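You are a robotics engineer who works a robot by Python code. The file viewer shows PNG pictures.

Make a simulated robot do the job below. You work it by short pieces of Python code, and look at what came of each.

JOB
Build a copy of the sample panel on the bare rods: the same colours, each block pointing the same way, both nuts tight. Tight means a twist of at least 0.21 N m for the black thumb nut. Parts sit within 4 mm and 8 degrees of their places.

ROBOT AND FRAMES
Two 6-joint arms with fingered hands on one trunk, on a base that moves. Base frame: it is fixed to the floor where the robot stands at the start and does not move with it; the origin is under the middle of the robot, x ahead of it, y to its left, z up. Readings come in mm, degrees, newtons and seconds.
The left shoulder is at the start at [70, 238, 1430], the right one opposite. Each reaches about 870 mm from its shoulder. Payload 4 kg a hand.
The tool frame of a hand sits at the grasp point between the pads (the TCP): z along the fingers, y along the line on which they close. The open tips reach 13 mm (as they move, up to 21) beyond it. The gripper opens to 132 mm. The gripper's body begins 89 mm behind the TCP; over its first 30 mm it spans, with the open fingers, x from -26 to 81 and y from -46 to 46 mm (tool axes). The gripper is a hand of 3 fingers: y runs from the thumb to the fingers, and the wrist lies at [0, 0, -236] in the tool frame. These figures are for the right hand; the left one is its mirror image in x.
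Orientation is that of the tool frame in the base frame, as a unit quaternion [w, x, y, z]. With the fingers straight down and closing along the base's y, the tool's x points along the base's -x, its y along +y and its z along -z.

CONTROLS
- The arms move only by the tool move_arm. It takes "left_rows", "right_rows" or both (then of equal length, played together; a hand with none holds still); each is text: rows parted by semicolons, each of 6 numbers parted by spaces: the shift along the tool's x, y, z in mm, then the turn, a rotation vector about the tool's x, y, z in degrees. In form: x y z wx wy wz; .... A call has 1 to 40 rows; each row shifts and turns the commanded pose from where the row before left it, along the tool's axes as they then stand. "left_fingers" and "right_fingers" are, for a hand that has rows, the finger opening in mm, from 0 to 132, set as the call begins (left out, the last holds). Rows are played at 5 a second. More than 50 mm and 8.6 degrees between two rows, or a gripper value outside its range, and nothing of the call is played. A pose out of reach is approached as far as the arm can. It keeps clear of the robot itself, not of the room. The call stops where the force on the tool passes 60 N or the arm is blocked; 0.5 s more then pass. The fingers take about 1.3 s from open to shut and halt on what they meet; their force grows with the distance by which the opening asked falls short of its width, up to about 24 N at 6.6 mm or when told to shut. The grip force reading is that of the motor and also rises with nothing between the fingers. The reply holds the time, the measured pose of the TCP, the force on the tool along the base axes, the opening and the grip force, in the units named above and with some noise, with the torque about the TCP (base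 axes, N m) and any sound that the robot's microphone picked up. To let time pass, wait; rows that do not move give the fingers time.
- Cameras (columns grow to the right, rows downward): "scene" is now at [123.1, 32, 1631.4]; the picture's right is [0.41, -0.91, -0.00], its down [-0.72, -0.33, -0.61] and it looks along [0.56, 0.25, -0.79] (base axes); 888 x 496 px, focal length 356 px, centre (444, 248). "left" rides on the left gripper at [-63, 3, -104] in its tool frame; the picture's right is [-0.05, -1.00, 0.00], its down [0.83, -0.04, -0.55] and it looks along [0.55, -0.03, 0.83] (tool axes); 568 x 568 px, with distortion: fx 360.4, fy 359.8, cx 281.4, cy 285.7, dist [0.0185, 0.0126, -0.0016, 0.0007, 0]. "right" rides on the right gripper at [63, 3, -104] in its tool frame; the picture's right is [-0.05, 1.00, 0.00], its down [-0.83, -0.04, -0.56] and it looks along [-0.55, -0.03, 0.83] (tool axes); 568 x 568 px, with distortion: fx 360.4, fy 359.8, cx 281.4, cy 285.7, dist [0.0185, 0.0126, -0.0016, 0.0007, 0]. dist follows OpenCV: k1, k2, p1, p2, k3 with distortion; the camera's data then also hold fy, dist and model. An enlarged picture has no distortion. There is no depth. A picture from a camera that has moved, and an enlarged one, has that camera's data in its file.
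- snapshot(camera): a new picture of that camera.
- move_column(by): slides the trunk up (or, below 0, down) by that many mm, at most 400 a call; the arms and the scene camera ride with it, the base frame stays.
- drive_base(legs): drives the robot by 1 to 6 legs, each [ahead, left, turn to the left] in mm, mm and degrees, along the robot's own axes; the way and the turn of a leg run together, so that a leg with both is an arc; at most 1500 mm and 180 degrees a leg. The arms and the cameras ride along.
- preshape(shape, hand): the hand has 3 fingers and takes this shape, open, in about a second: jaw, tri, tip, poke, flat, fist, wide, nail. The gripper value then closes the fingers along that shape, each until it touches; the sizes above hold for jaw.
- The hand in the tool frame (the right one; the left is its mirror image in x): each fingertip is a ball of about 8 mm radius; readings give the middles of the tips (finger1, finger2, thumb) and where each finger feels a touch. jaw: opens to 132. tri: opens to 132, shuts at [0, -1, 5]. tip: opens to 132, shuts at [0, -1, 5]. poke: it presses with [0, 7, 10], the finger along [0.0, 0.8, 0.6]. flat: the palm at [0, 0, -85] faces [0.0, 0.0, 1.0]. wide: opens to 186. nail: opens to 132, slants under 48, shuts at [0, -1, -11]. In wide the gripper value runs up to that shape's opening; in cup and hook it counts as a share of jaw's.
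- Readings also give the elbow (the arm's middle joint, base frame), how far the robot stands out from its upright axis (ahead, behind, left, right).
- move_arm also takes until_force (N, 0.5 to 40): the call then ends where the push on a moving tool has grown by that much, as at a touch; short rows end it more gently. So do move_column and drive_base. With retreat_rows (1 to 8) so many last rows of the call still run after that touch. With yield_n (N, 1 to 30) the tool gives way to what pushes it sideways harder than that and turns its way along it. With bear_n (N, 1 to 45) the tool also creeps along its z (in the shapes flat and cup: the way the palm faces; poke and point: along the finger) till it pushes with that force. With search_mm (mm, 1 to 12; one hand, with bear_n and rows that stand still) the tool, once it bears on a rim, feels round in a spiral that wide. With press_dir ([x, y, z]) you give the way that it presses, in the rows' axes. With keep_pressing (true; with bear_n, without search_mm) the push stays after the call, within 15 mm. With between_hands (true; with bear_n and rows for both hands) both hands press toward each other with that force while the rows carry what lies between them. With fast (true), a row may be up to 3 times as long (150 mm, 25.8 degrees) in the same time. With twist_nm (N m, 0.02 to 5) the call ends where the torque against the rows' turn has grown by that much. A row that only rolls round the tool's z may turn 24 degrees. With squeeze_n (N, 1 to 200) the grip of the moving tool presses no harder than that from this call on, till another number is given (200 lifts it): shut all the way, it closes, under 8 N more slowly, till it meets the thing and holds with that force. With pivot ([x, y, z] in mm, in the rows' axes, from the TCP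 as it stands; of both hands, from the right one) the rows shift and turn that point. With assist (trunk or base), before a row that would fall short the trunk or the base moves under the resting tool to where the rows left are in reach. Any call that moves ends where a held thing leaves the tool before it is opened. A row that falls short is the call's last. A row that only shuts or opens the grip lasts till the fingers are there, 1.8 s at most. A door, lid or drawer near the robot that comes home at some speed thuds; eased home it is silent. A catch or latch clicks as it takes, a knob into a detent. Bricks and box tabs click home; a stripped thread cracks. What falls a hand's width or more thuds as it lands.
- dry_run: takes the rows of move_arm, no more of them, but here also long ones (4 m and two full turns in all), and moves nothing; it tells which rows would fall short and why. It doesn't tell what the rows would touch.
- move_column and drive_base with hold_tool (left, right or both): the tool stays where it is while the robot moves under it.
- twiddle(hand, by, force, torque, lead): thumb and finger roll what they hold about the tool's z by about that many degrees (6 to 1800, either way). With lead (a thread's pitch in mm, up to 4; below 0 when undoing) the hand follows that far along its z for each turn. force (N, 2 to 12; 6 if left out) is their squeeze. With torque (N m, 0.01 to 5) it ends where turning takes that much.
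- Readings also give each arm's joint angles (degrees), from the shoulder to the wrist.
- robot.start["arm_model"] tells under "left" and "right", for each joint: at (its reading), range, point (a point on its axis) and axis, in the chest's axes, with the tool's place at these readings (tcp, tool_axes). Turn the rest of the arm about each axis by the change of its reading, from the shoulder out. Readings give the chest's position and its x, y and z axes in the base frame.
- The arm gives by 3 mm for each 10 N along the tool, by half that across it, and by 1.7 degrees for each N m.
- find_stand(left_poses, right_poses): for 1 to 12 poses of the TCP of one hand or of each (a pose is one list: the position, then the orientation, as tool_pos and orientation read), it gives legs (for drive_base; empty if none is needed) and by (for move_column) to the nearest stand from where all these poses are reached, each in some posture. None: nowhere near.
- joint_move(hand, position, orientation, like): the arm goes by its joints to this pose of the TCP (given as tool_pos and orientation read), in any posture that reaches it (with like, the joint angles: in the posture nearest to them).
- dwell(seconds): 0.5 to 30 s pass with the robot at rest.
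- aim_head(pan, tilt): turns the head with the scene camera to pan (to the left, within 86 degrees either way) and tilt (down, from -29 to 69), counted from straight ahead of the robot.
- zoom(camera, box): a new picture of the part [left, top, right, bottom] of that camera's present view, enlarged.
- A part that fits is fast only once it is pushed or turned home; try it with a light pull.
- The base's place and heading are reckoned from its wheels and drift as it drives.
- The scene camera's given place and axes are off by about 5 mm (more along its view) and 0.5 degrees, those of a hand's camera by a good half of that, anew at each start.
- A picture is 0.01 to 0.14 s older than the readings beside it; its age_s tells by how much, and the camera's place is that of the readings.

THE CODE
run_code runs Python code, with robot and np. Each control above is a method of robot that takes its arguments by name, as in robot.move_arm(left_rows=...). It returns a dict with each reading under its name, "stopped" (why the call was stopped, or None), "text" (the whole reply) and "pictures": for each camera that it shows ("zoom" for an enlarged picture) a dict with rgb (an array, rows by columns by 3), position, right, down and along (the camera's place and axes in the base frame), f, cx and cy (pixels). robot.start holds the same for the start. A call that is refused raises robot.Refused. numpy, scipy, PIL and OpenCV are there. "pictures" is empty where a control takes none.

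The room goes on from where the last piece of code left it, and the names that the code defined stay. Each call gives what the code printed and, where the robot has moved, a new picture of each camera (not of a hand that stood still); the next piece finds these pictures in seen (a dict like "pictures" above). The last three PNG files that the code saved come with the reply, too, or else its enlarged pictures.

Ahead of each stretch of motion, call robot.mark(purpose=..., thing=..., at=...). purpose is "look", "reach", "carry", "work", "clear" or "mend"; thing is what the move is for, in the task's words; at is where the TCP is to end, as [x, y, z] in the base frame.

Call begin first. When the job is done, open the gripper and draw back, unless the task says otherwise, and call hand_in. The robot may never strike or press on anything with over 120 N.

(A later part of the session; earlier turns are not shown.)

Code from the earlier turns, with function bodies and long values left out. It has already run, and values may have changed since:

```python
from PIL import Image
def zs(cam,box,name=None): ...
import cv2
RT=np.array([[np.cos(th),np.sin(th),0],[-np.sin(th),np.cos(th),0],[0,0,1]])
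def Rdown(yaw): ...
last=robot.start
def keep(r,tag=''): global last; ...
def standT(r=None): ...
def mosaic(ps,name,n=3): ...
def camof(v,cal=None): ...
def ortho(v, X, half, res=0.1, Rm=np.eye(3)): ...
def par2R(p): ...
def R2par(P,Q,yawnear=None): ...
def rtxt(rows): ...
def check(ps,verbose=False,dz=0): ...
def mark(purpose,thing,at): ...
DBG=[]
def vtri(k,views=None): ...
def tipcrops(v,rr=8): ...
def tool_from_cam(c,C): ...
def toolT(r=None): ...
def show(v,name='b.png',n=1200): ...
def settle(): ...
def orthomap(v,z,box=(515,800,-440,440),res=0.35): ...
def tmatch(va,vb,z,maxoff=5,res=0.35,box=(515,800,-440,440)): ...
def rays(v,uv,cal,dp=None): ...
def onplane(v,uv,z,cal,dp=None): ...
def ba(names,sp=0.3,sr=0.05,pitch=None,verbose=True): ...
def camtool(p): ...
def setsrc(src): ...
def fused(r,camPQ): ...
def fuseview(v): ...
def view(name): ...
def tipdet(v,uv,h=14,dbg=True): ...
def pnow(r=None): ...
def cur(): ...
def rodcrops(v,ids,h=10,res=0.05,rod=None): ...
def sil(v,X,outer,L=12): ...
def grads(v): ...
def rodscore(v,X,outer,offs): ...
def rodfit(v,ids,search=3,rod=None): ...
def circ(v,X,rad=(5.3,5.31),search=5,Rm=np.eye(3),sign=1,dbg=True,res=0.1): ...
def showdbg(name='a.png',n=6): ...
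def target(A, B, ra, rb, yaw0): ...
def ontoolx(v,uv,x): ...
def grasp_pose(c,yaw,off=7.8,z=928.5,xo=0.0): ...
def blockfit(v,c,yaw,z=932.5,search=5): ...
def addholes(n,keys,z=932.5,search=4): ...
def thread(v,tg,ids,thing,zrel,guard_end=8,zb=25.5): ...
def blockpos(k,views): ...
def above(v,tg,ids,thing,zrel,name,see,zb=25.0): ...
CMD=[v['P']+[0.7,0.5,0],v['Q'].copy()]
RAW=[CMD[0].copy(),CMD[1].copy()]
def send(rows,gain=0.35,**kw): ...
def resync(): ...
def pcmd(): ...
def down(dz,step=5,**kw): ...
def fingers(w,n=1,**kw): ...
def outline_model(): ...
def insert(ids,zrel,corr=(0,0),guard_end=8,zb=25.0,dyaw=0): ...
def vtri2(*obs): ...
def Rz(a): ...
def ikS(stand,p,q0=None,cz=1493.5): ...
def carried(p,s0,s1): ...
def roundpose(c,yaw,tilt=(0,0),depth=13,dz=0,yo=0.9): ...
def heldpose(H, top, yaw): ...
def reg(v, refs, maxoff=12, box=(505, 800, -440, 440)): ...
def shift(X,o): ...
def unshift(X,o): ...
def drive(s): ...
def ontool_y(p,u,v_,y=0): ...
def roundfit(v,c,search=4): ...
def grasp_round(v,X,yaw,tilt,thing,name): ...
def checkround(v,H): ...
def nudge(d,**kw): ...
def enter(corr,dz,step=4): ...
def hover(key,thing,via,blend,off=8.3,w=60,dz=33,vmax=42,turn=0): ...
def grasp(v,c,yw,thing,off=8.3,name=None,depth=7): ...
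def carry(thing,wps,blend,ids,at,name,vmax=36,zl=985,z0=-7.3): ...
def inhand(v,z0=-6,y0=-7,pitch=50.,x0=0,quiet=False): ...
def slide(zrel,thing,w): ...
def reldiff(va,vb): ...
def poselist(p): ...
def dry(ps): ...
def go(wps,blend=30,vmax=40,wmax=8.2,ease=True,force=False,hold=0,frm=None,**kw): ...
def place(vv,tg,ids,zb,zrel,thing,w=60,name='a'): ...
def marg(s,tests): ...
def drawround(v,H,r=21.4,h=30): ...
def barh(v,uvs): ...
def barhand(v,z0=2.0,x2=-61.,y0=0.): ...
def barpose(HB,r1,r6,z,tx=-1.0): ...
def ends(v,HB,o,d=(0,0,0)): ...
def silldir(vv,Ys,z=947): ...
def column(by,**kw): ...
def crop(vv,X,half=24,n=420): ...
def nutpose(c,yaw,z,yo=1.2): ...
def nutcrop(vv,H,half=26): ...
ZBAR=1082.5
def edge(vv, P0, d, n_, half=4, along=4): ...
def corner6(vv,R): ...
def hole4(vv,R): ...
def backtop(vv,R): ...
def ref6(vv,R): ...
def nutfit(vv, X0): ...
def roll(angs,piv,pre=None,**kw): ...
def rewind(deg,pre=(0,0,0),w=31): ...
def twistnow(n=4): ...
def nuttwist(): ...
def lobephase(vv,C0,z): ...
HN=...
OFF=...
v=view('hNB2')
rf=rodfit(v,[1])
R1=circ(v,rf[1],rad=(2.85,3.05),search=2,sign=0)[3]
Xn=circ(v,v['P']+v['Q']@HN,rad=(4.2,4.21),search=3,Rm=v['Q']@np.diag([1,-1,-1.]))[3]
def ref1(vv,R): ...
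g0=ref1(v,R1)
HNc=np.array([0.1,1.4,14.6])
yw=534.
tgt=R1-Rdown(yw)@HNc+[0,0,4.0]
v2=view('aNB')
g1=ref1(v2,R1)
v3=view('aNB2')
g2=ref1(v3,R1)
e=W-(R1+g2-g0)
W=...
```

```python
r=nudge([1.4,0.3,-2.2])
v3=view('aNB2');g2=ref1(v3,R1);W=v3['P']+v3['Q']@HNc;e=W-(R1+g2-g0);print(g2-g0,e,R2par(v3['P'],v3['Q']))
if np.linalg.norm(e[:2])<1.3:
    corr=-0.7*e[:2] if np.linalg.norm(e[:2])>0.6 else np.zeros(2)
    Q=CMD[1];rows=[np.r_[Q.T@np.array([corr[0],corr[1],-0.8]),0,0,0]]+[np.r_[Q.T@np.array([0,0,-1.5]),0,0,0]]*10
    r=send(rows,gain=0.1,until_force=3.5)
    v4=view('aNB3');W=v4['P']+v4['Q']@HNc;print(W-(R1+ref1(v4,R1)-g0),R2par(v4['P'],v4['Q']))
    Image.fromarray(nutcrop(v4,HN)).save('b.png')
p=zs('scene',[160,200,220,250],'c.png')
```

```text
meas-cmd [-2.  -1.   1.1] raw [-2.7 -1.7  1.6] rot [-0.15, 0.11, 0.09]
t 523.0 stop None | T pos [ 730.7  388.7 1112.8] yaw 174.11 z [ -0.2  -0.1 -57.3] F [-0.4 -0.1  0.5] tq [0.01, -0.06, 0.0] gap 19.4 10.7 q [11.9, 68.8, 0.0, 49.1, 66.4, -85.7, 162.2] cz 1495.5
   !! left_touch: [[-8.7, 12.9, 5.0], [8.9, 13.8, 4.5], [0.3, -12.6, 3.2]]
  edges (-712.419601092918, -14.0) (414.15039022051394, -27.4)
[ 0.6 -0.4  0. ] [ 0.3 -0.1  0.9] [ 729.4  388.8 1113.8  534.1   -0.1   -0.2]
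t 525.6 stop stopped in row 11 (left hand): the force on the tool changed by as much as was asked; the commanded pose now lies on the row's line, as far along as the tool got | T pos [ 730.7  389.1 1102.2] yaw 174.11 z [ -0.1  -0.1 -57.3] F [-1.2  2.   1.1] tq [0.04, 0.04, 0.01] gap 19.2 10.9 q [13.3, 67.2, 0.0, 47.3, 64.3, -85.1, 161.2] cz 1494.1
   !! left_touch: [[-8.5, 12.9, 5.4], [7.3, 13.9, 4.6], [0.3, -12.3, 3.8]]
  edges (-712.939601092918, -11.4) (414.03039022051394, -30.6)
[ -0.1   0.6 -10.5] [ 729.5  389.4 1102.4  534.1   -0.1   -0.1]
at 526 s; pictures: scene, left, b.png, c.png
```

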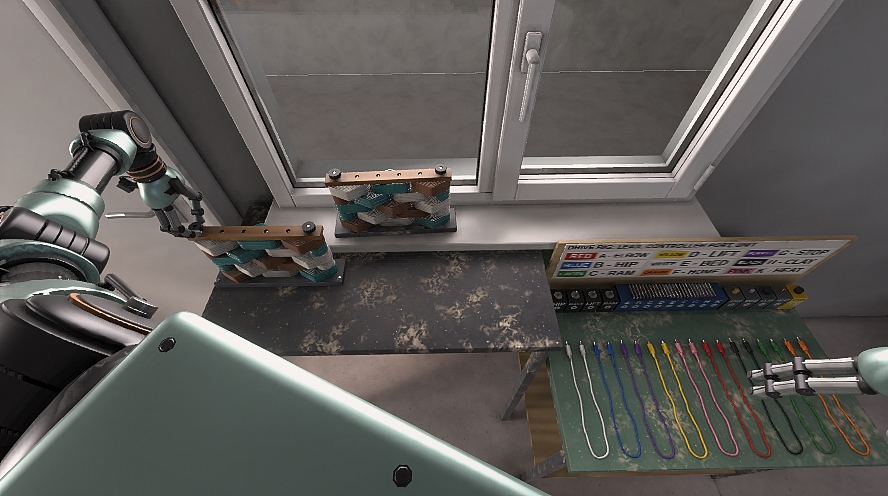

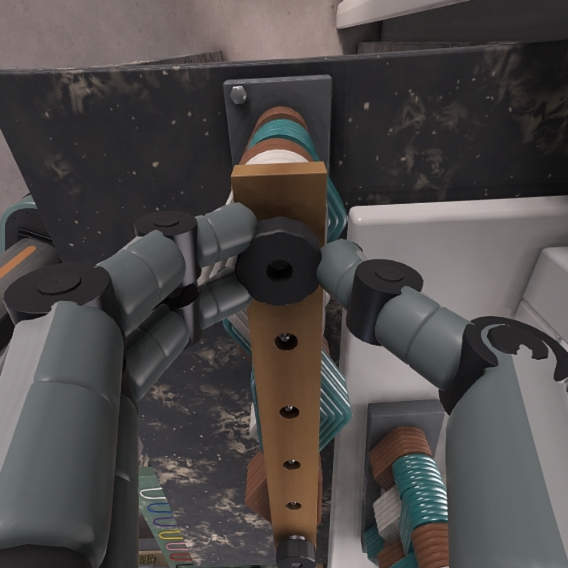

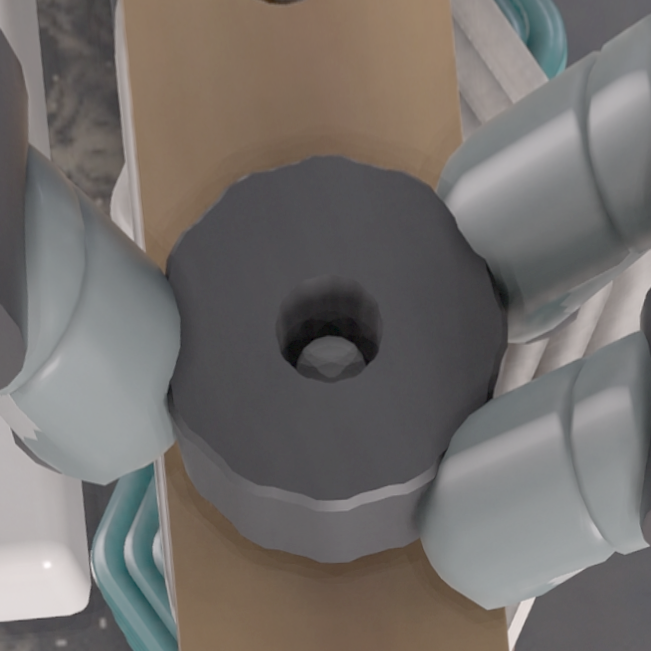

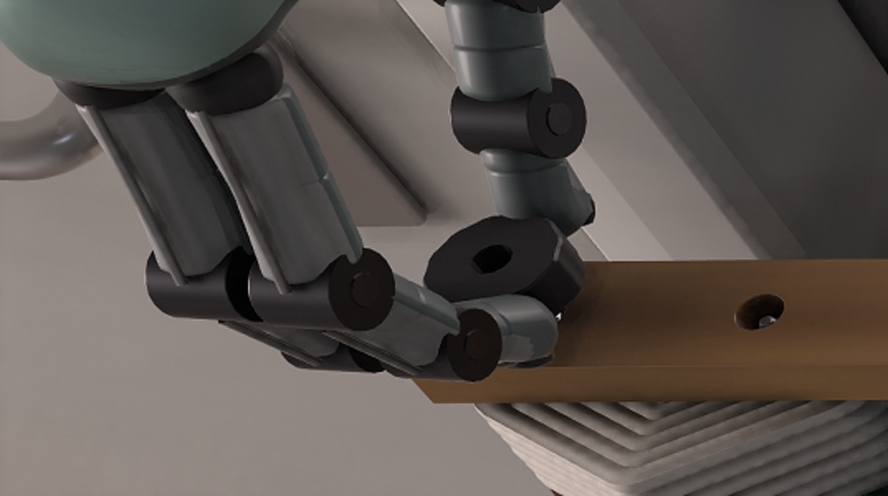

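```python
mark('work','black thumb nut',[729,389,1097.5])
r=roll([0,8,16]+[24]*12+[12],[0.1,1.4,0],bear_n=3,twist_nm=0.15)
def nutstate(name,z):
    vv=view(name);DBG.clear();c=camof(vv)[0]
    h=circ(vv,[R1[0]+1,R1[1],z],rad=(4.2,4.21),search=4)[3]
    t_=vv['Q'].T@(h-vv['P']);print('  nut in tool',t_,R2par(vv['P'],vv['Q']));return vv,t_
v5,t_=nutstate('tNB1',1103.0)
p=zs('scene',[160,200,220,250],'c.png');Image.fromarray(nutcrop(v5,HN)).save('b.png');showdbg()
```

```text
t 530.2 stop None | T pos [ 728.3  389.8 1100.8] yaw -149.94 z [ -0.3  -0.  -57.3] F [-2.6  1.8  2.6] tq [0.01, 0.05, 0.03] gap 18.8 11.3 q [14.4, 66.6, 0.0, 46.3, 63.1, -85.4, -163.4] cz 1494.1
   !! left_touch: [[-8.1, 12.9, 5.6], [7.4, 13.1, 5.8], [0.1, -11.8, 4.1]]
  nut in tool [-0.8  1.3 -2.2] [ 727.8  390.2 1100.8  210.2   -0.4   -0.1]
at 530 s; pictures: scene, left, c.png, b.png, a.png
```

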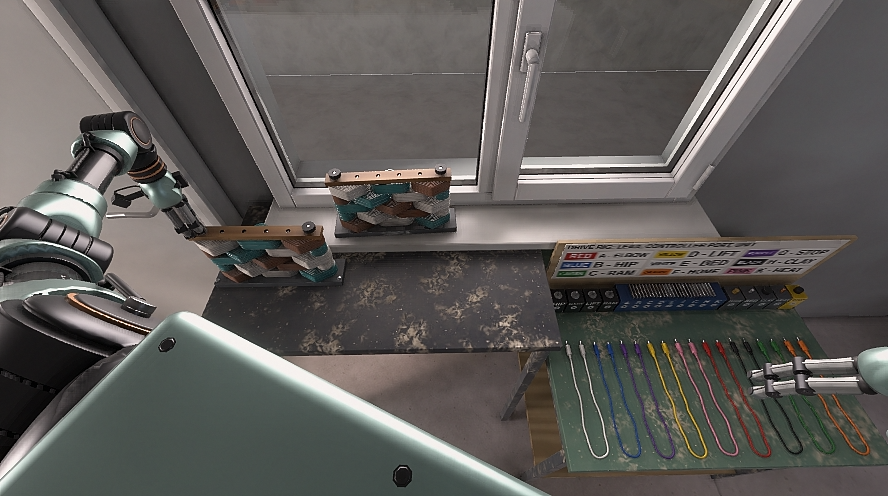

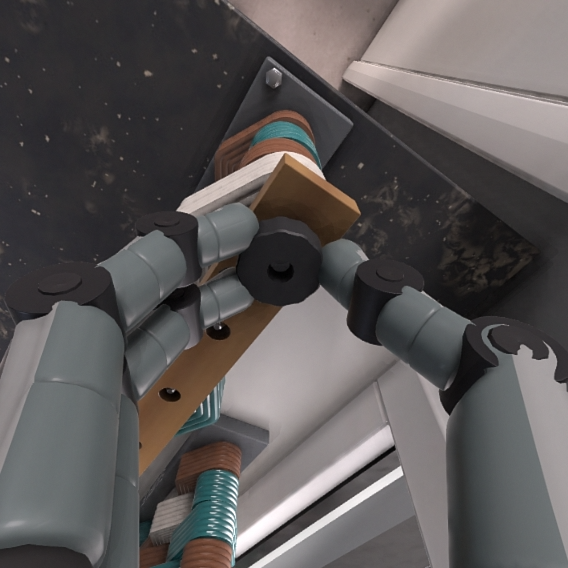

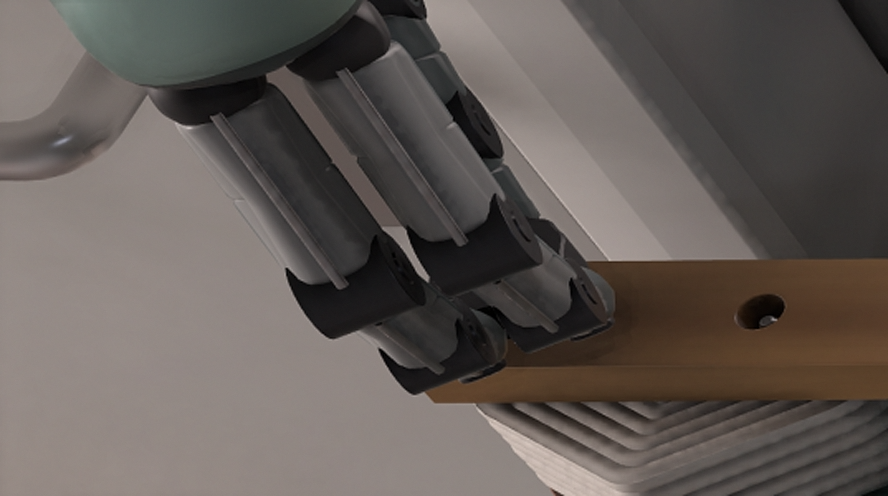

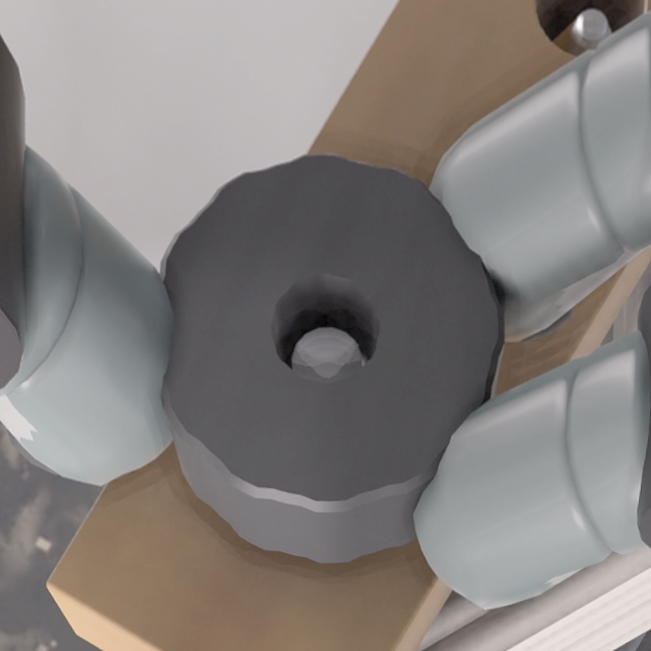

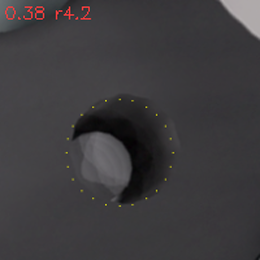

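```python
crops=[nutcrop(v5,HN)]
def rew(deg,pre):
    n=int(np.ceil((deg-24)/24));return roll([-12]+[-(deg-24)/n]*n+[-12],[0.1,1.4,0],pre=list(pre),left_fingers=32)
for k_ in range(2):
    r=rew(324,(0,0,-0.7 if k_==0 else -0.4))
    if r['stopped']: break
    r=roll([0,12]+[24]*12+[14,10],[0.1,1.4,0],left_fingers=8,squeeze_n=11,bear_n=1.5,twist_nm=0.15)
    vv,t_=nutstate('tNB%d'%(k_+2),1101.7-1.13*k_);crops.append(nutcrop(vv,HN))
    if r['stopped']: break
mosaic(crops,'b.png',3);DBG.clear()
```

```text
t 534.7 stop None | T pos [ 730.   387.4 1100.3] yaw 174.36 z [ -0.2   0.  -57.3] F [-0.9 -0.5  0.8] tq [-0.03, 0.02, -0.01] gap 31.6 0.0 q [13.1, 67.0, 0.0, 47.7, 64.1, -85.0, 161.8] cz 1494.1
t 540.5 stop None | T pos [ 729.5  387.2 1098.6] yaw -149.69 z [ -0.1  -0.2 -57.3] F [1.1 2.8 0. ] tq [0.02, 0.05, 0.01] gap 20.6 11.0 q [13.5, 66.8, 0.0, 46.8, 64.1, -84.7, -163.1] cz 1494.1
   !! left_touch: [[-7.0, 14.4, 5.0], [8.0, 11.7, 5.4], [0.3, -12.5, 4.2]]
  nut in tool [-2.8  1.5 -2.9] [ 729.   387.6 1098.8  210.3   -0.    -0.3]
t 544.8 stop None | T pos [ 729.8  386.2 1097.5] yaw 174.43 z [ -0.1  -0.3 -57.3] F [-0.1 -0.4  1.3] tq [0.01, 0.0, -0.03] gap 32.6 0.1 q [13.2, 66.8, 0.0, 47.2, 64.3, -84.7, 161.4] cz 1494.1
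t 550.8 stop None | T pos [ 729.9  389.4 1094.2] yaw -149.69 z [ -0.1   0.1 -57.3] F [0.5 3.3 1. ] tq [0.03, 0.03, -0.07] gap 19.2 11.3 q [13.1, 66.7, 0.0, 47.0, 63.9, -84.4, -163.0] cz 1494.1
   !! left_touch: [[-8.8, 12.5, 3.0], [9.9, 10.8, 3.6], [-0.2, -12.3, 2.9]]
  nut in tool [-2.1  1.2 -5. ] [ 728.7  389.2 1095.6  210.2   -0.1   -0. ]
at 551 s; pictures: scene, left, b.png
```

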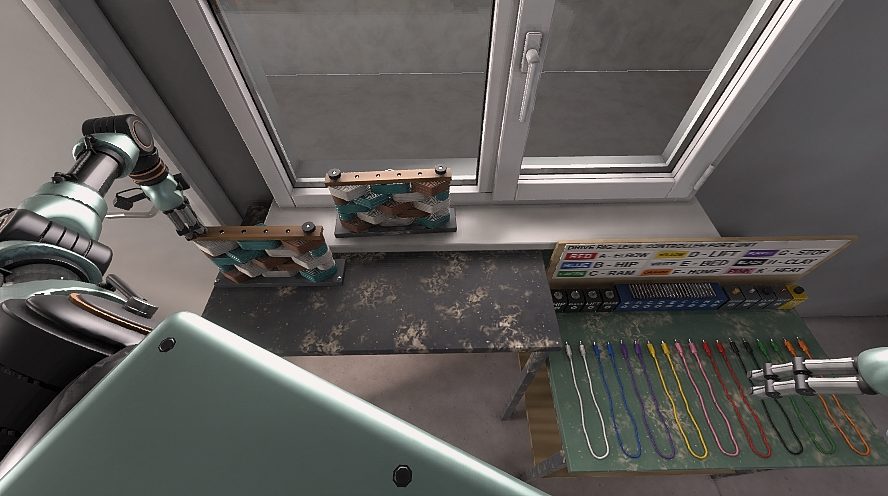

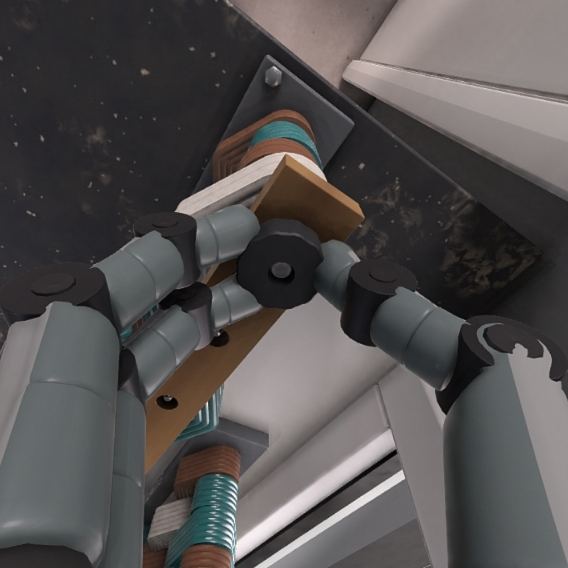

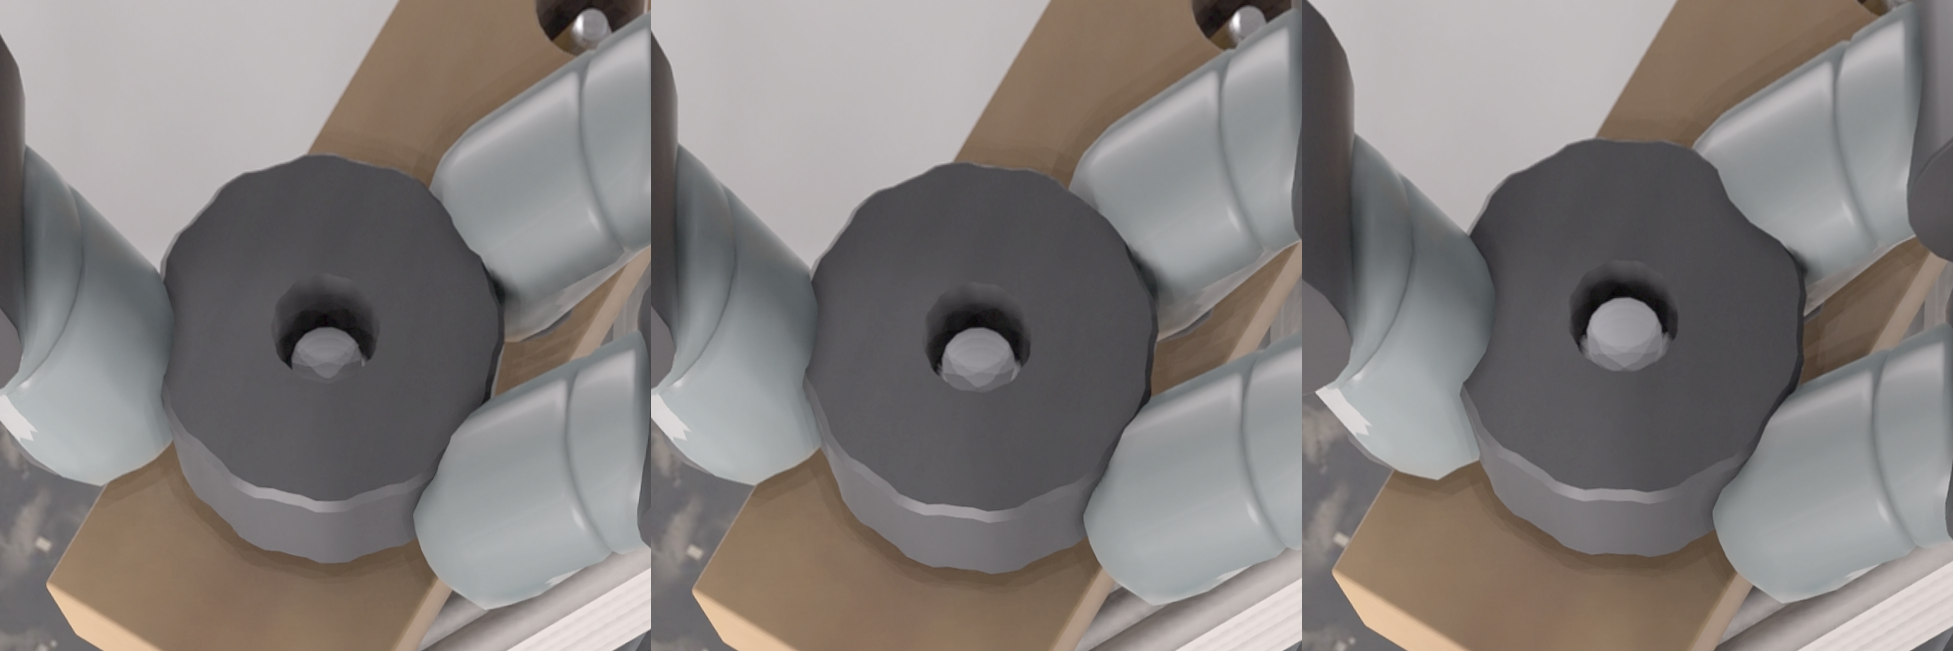

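```python
r=rew(324,(-1.6,0,-2.8))
vv,t_=nutstate('tNB4a',1100.5);crops=[nutcrop(vv,HN)]
pre=np.array([t_[0]-0.1,t_[1]-1.4,0]);pre=pre*0.8 if np.linalg.norm(pre)>1.2 else np.zeros(3);print(pre)
r=roll([12]+[24]*12+[14,10],[0.1,1.4,0],pre=list(pre),left_fingers=8,squeeze_n=11,twist_nm=0.15) if not pre.any() else roll([0,12]+[24]*12+[14,10],[0.1,1.4,0],pre=list(pre),left_fingers=8,squeeze_n=11,twist_nm=0.15)
vv,t_=nutstate('tNB4',1099.4);crops.append(nutcrop(vv,HN))
mosaic(crops,'b.png',2);DBG.clear()
```

```text
t 554.6 stop None | T pos [ 729.7  389.6 1097.5] yaw 174.27 z [ -0.3  -0.2 -57.3] F [ 0.3  0.2 -0.4] tq [0.03, -0.04, 0.02] gap 32.3 0.2 q [12.9, 67.0, 0.0, 47.1, 64.6, -84.6, 161.0] cz 1494.1
  nut in tool [-0.6  0.5 -2.2] [ 727.8  389.1 1098.3  534.2   -0.3   -0.3]
[0. 0. 0.]
t 558.6 stop None | T pos [ 729.6  388.3 1095.8] yaw -149.69 z [ -0.3  -0.4 -57.3] F [ 0.5 -0.1  0.3] tq [0.01, -0.01, 0.04] gap 21.5 11.5 q [13.5, 66.7, 0.0, 46.5, 64.0, -84.7, -163.4] cz 1494.1
   !! left_touch: [[-8.3, 13.2, 5.7], [8.2, 12.3, 5.2], [-0.1, -12.1, 4.3]]
  nut in tool [-1.1  0.9 -2.6] [ 728.6  388.9 1096.8  210.3   -0.3   -0.3]
at 559 s; pictures: scene, b.png
```

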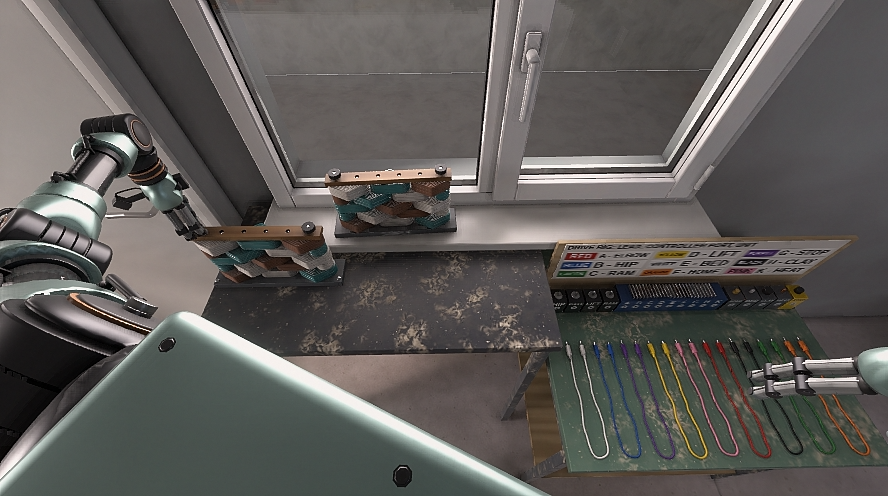

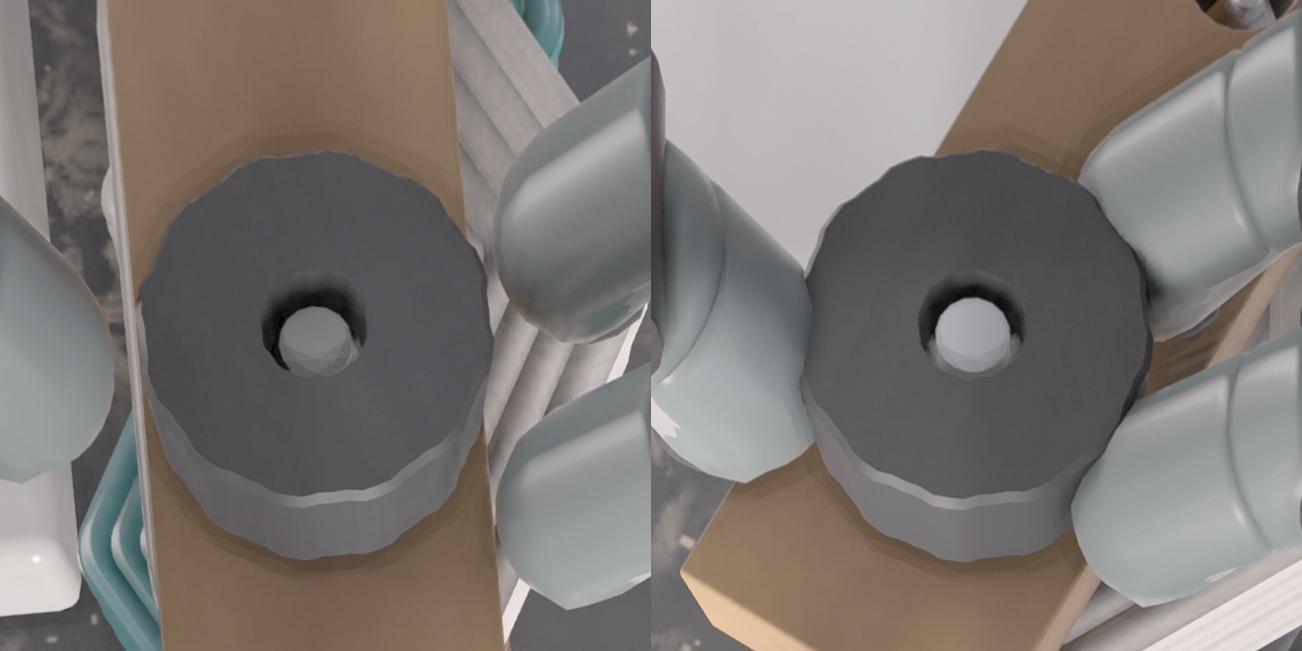

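```python
r=rew(328,(-0.5,0,-0.5))
r=roll([0,12]+[23]*7+[14,9]+[6.0]*23,[0.0,1.2,0],left_fingers=0,squeeze_n=18,twist_nm=0.25)
vv,t_=nutstate('tNB5',1098.2);print(r['left_torque'],r['left_ft_force'],r["left joints allow a turn about the tool's z of"])
Image.fromarray(nutcrop(vv,HN)).save('b.png');showdbg()
```

```text
t 562.9 stop None | T pos [ 729.4  388.4 1098.3] yaw 178.53 z [ -0.3   0.1 -57.3] F [ 0.8 -0.1  0. ] tq [0.0, 0.03, 0.0] gap 32.2 0.1 q [13.6, 66.8, 0.0, 46.8, 63.8, -85.0, 165.2] cz 1494.1
t 566.1 stop stopped in row 11 (left hand): the torque grew by the amount asked; the commanded pose is now the measured one | T pos [ 726.4  391.9 1098.8] yaw 1.08 z [  0.2   0.1 -57.3] F [1.8 4.7 0.2] tq [-0.03, -0.02, -0.08] gap 19.1 17.8 q [10.7, 68.0, 0.0, 48.3, 66.3, -83.7, -11.4] cz 1494.5
   !! left_touch: [[-10.5, 13.6, 6.0], [6.7, 9.9, 4.3], [-2.4, -11.6, 3.6]]
  nut in tool [-3.4  0.9  0.8] [ 726.3  392.4 1099.   361.     0.1    0.2]
[-0.03, -0.02, -0.08] [0.1, 5.0, 0.2] [160.0, -180.0]
at 566 s; pictures: scene, left, b.png, a.png
```

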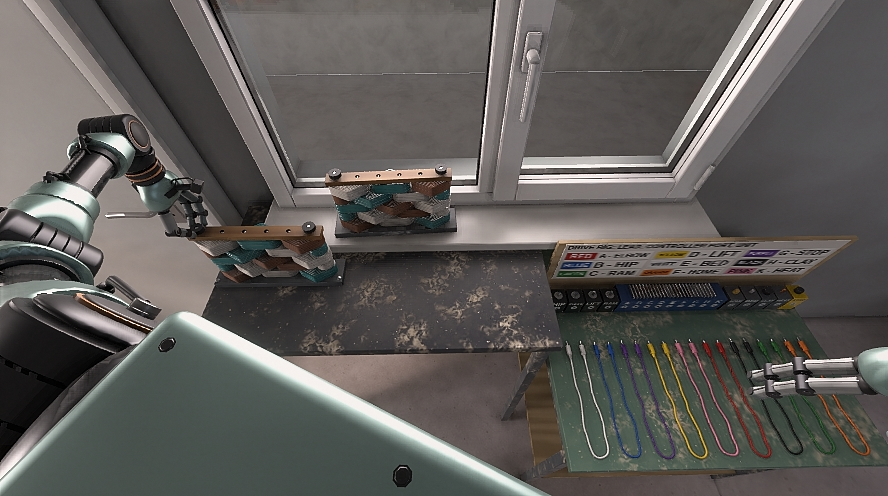

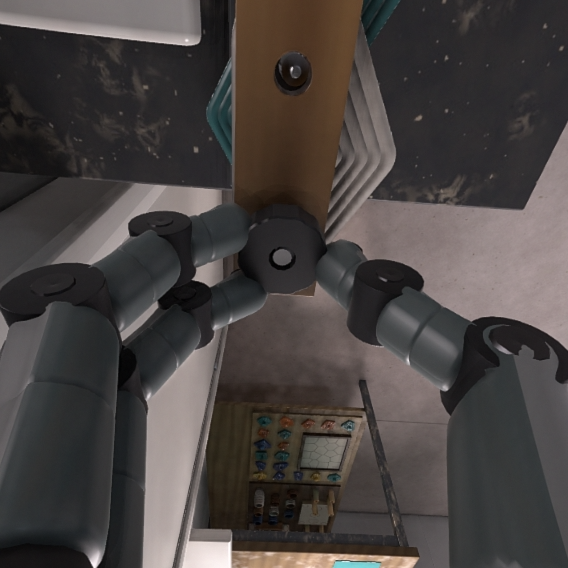

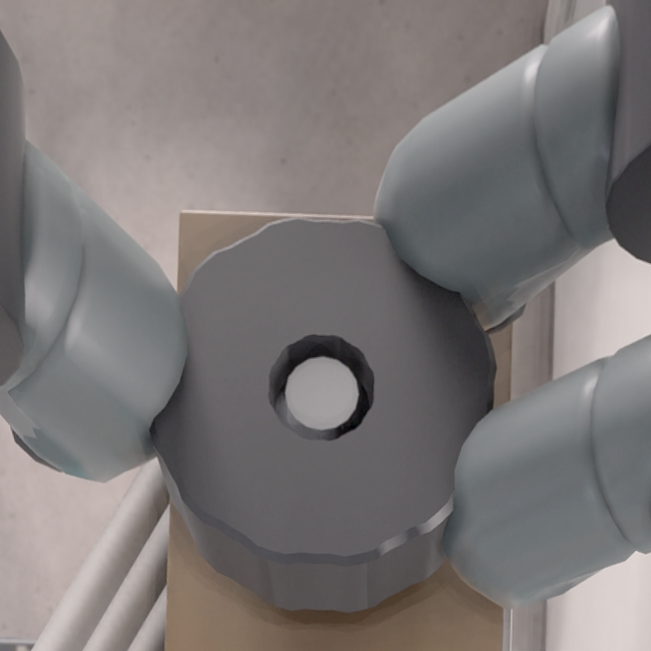

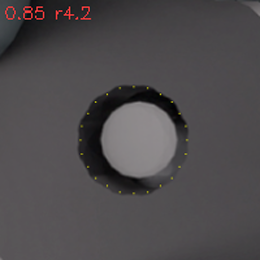

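```python
print([l for l in r['text'].split('\n') if not l.startswith(('left','right'))])
NC1=vv['P']+vv['Q']@t_;piv=t_.copy();vA=vv
tot=0
for k in range(9):
    r=keep(robot.move_arm(left_rows=rtxt([np.array([0,0,0,0,0,1.5])]*2),pivot=[float(piv[0]),float(piv[1]),0.]));tot+=3
    F=RT@np.array(r['left_ft_force']);d_=par2R([0,0,0,361-tot,0,0])@piv/1000;tn=r['left_torque'][2]-(d_[0]*F[1]-d_[1]*F[0])
    print(tot,r['left_torque'],round(tn,3),F,r['left_joint angles'][-1],r['stopped'],[l for l in r['text'].split('\n') if 'sound' in l.lower()])
    if tn>=0.275: break
resync();t=nuttwist(3) if tn>=0.22 else None
vB=view('tNB6')
mosaic([(255*(ortho(x,NC1,22,0.08)/255.)**0.55).astype(np.uint8) for x in (vA,vB)],'b.png',2)
```

```text
['time: 566.1', 'trunk travel left (down, up): [-940.0, 0.0]', 'robot x, y, heading: [121.1, -98.0, -6.0]', 'stands out: [467.0, 270.0, 804.0, 533.0]', 'chest position: [123.1, -96.0, 1494.5]', 'chest axes: [[0.9943, -0.1071, -0.0016], [0.1071, 0.9943, -0.0012], [0.0017, 0.0011, 1.0]]', 'head pan, tilt: [24.3, 52.3]', 'stopped in row 11 (left hand): the torque grew by the amount asked; the commanded pose is now the measured one']
3 [0.01, -0.06, 0.02] 0.017 [-0.   4.9  0.3] -14.2 None []
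6 [0.0, -0.01, 0.14] 0.135 [0.6 5.4 0.9] -16.8 None []
9 [0.02, -0.05, 0.14] 0.133 [1.6 4.2 0.9] -19.6 None []
12 [0.0, -0.05, 0.26] 0.256 [0.7 6.7 0.2] -22.4 None []
15 [0.0, -0.04, 0.29] 0.293 [-1.   4.4  0.5] -26.2 None []
Traceback (most recent call last):
  File "code166", line 9, in <module>
    resync();t=nuttwist(3) if tn>=0.22 else None
               ~~~~~~~~^^^
TypeError: nuttwist() takes 0 positional arguments but 1 was given
at 569 s; pictures: scene, left
```

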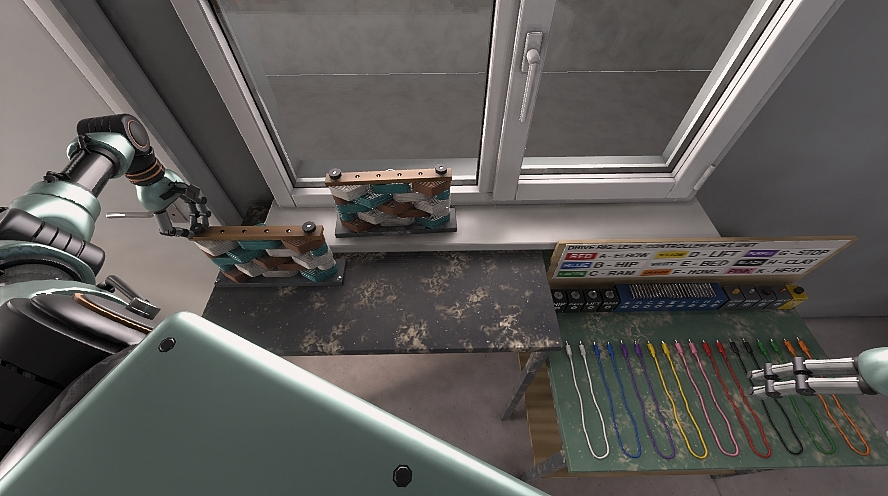

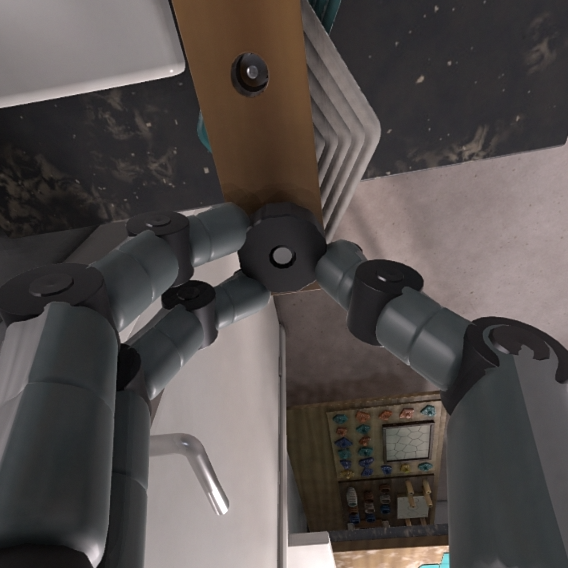

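```python
t=nuttwist()
vB=view('tNB6')
mosaic([(255*(ortho(x,NC1,22,0.08)/255.)**0.55).astype(np.uint8) for x in (vA,vB)],'b.png',2)
print(last['left_touch'],last['left_grip_force'])
```

```text
twist about the nut 0.312 (raw 0.307) F [-1.4  4.2  0.5]
[[-9.1, 14.8, 4.9], [7.0, 10.3, 4.5], [-1.1, -11.8, 4.1]] 18.3
at 571 s; pictures: scene, b.png
```

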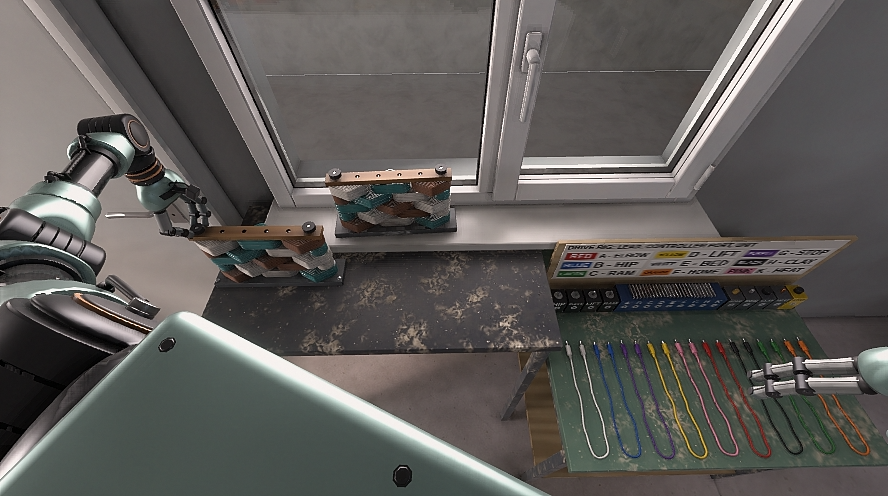

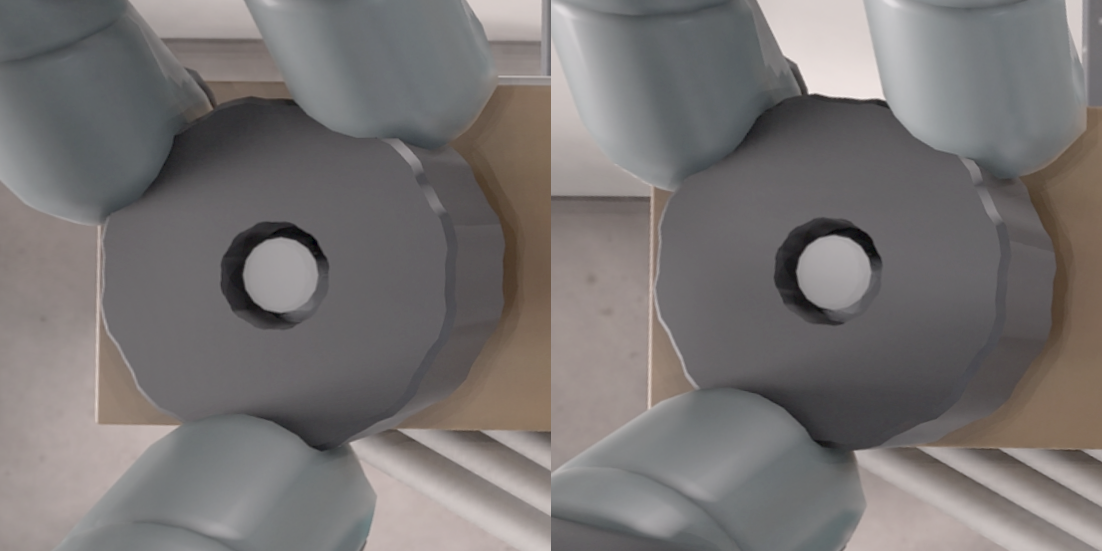

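```python
p=pnow()
mark('clear','black thumb nut',[p[0]-120,p[1]+60,1155])
r=fingers(48,1);resync();p=pcmd()
r=go([[p[0],p[1],1155,p[3],0,0]],vmax=20,left_fingers=110)
vf=view('fin1');vf['off']=OFF.copy();show(vf,'a.png',1100)
s0=standT();h=np.radians(s0[2])
r=drive(np.array([s0[0]-130*np.cos(h),s0[1]-130*np.sin(h),s0[2]]))
print(pnow())
```

```text
meas-cmd [-0.9  0.4 -0.1] raw [-0.9  0.4 -0.1] rot [0.06, 0.33, 0.52]
t 573.5 stop None | T pos [ 726.7  393.6 1097.8] yaw -12.64 z [  0.    0.  -57.3] F [-0.5 -0.9 -0.4] tq [0.04, 0.0, 0.03] gap 48.6 0.0 q [11.8, 67.6, 0.0, 47.1, 65.5, -83.9, -26.0] cz 1493.6
margins [ 74.7  72.6  45.8  91.6  27.3 146.5] rows 4 
   meas-cmd [ 1.3 -2.9  0.7] raw [ 1.3 -2.9  0.7] rot [0.09, 0.01, -1.47]
t 574.7 stop None | T pos [ 728.6  390.9 1156.2] yaw -14.11 z [ -0.1   0.1 -57.3] F [0.5 1.  0.7] tq [0.0, -0.01, 0.0] gap 109.0 0.1 q [6.5, 75.5, 0.0, 54.2, 74.3, -86.8, -22.7] cz 1493.6
leg [-130.    0.    0.]
t 576.6 stop None | T pos [ 601.1  450.7 1157. ] yaw -14.19 z [  0.1   0.1 -57.3] F [-0.3  0.7 -0.2] tq [-0.02, -0.01, 0.0] gap 109.3 0.1 q [6.6, 75.4, 0.0, 54.2, 74.2, -86.9, -22.8] cz 1494.5
stand [-44.7 -73.8 -25.6]
[ 601.3  450.7 1156.7  345.8    0.2    0. ]
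at 577 s; pictures: scene, right, left, a.png
```

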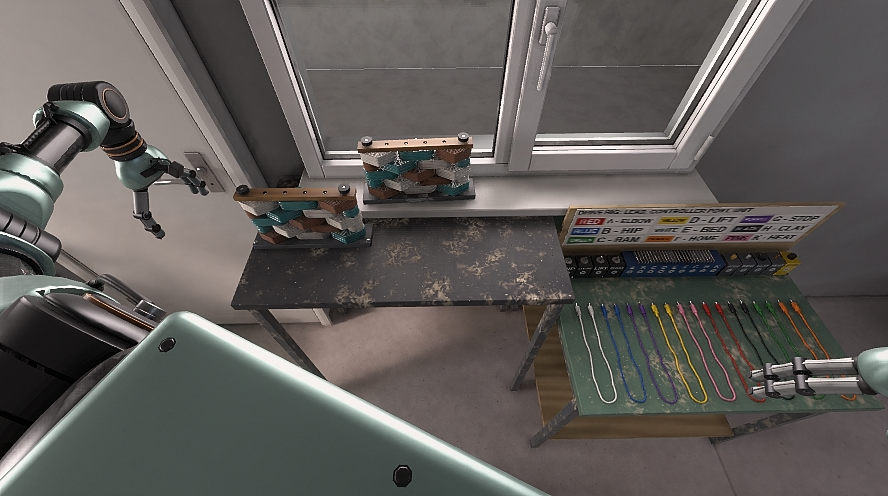

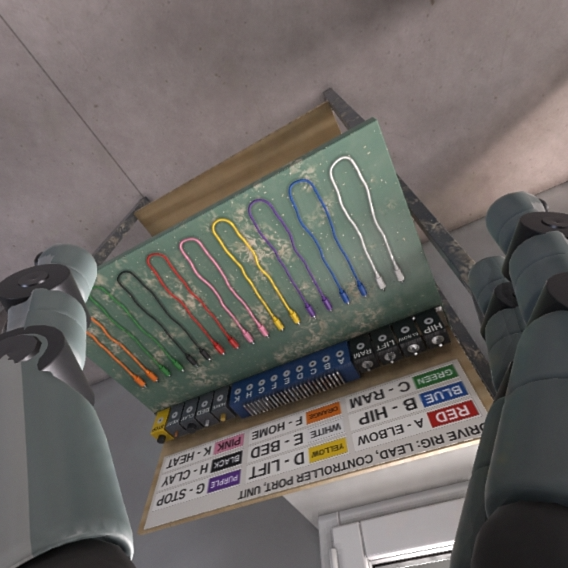

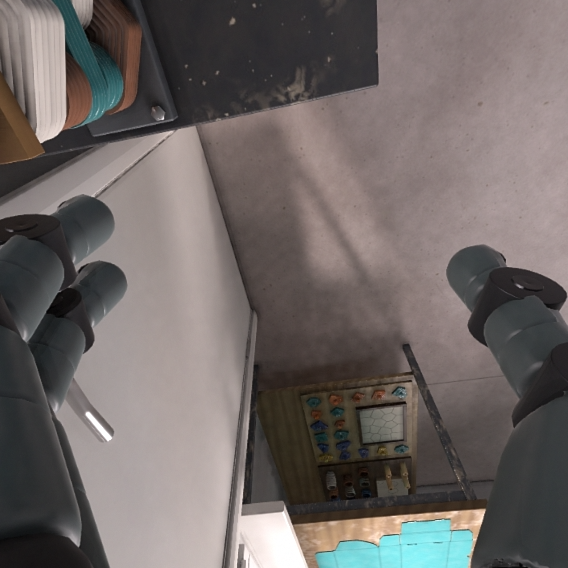

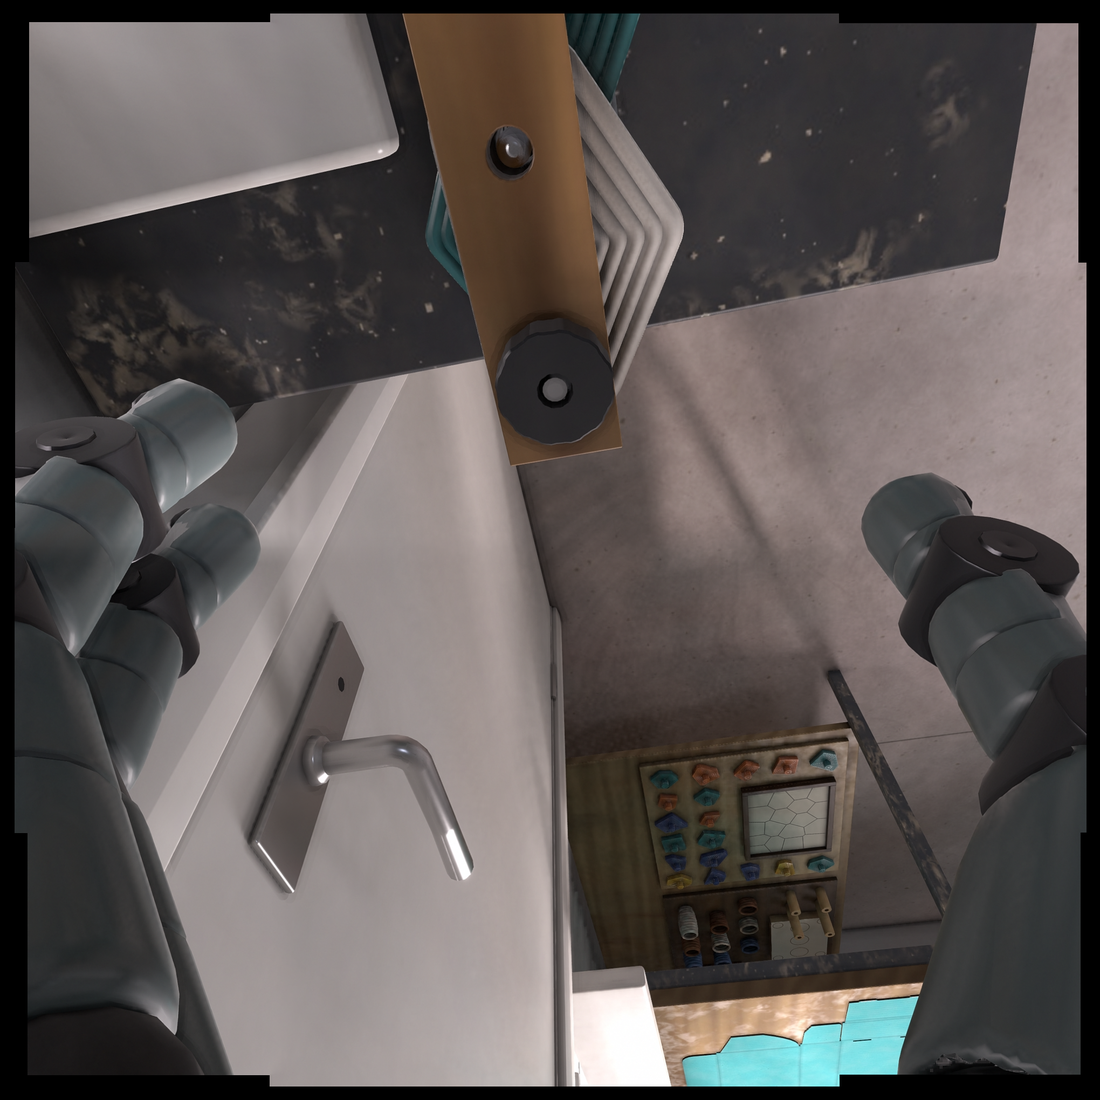

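```python
a=zs('scene',[225,172,385,262]);b=zs('scene',[338,122,498,212])
g=lambda x:(255*(x['rgb']/255.)**0.8).astype(np.uint8)
Image.fromarray(np.vstack([cv2.resize(g(b),None,fx=1.5,fy=1.5,interpolation=cv2.INTER_CUBIC),cv2.resize(g(a),None,fx=1.5,fy=1.5,interpolation=cv2.INTER_CUBIC)])).save('a.png')
ps=[zs('scene',bx) for bx in ([350,130,390,156],[445,126,485,152],[224,180,264,206],[325,179,365,205])]
mosaic([g(x) for x in ps],'b.png',2)
Image.fromarray(np.vstack([robot.start['pictures']['scene']['rgb'],robot.snapshot(camera='scene')['pictures']['scene']['rgb']])).save('c.png')
```

```text
at 577 s; pictures: a.png, b.png, c.png
```

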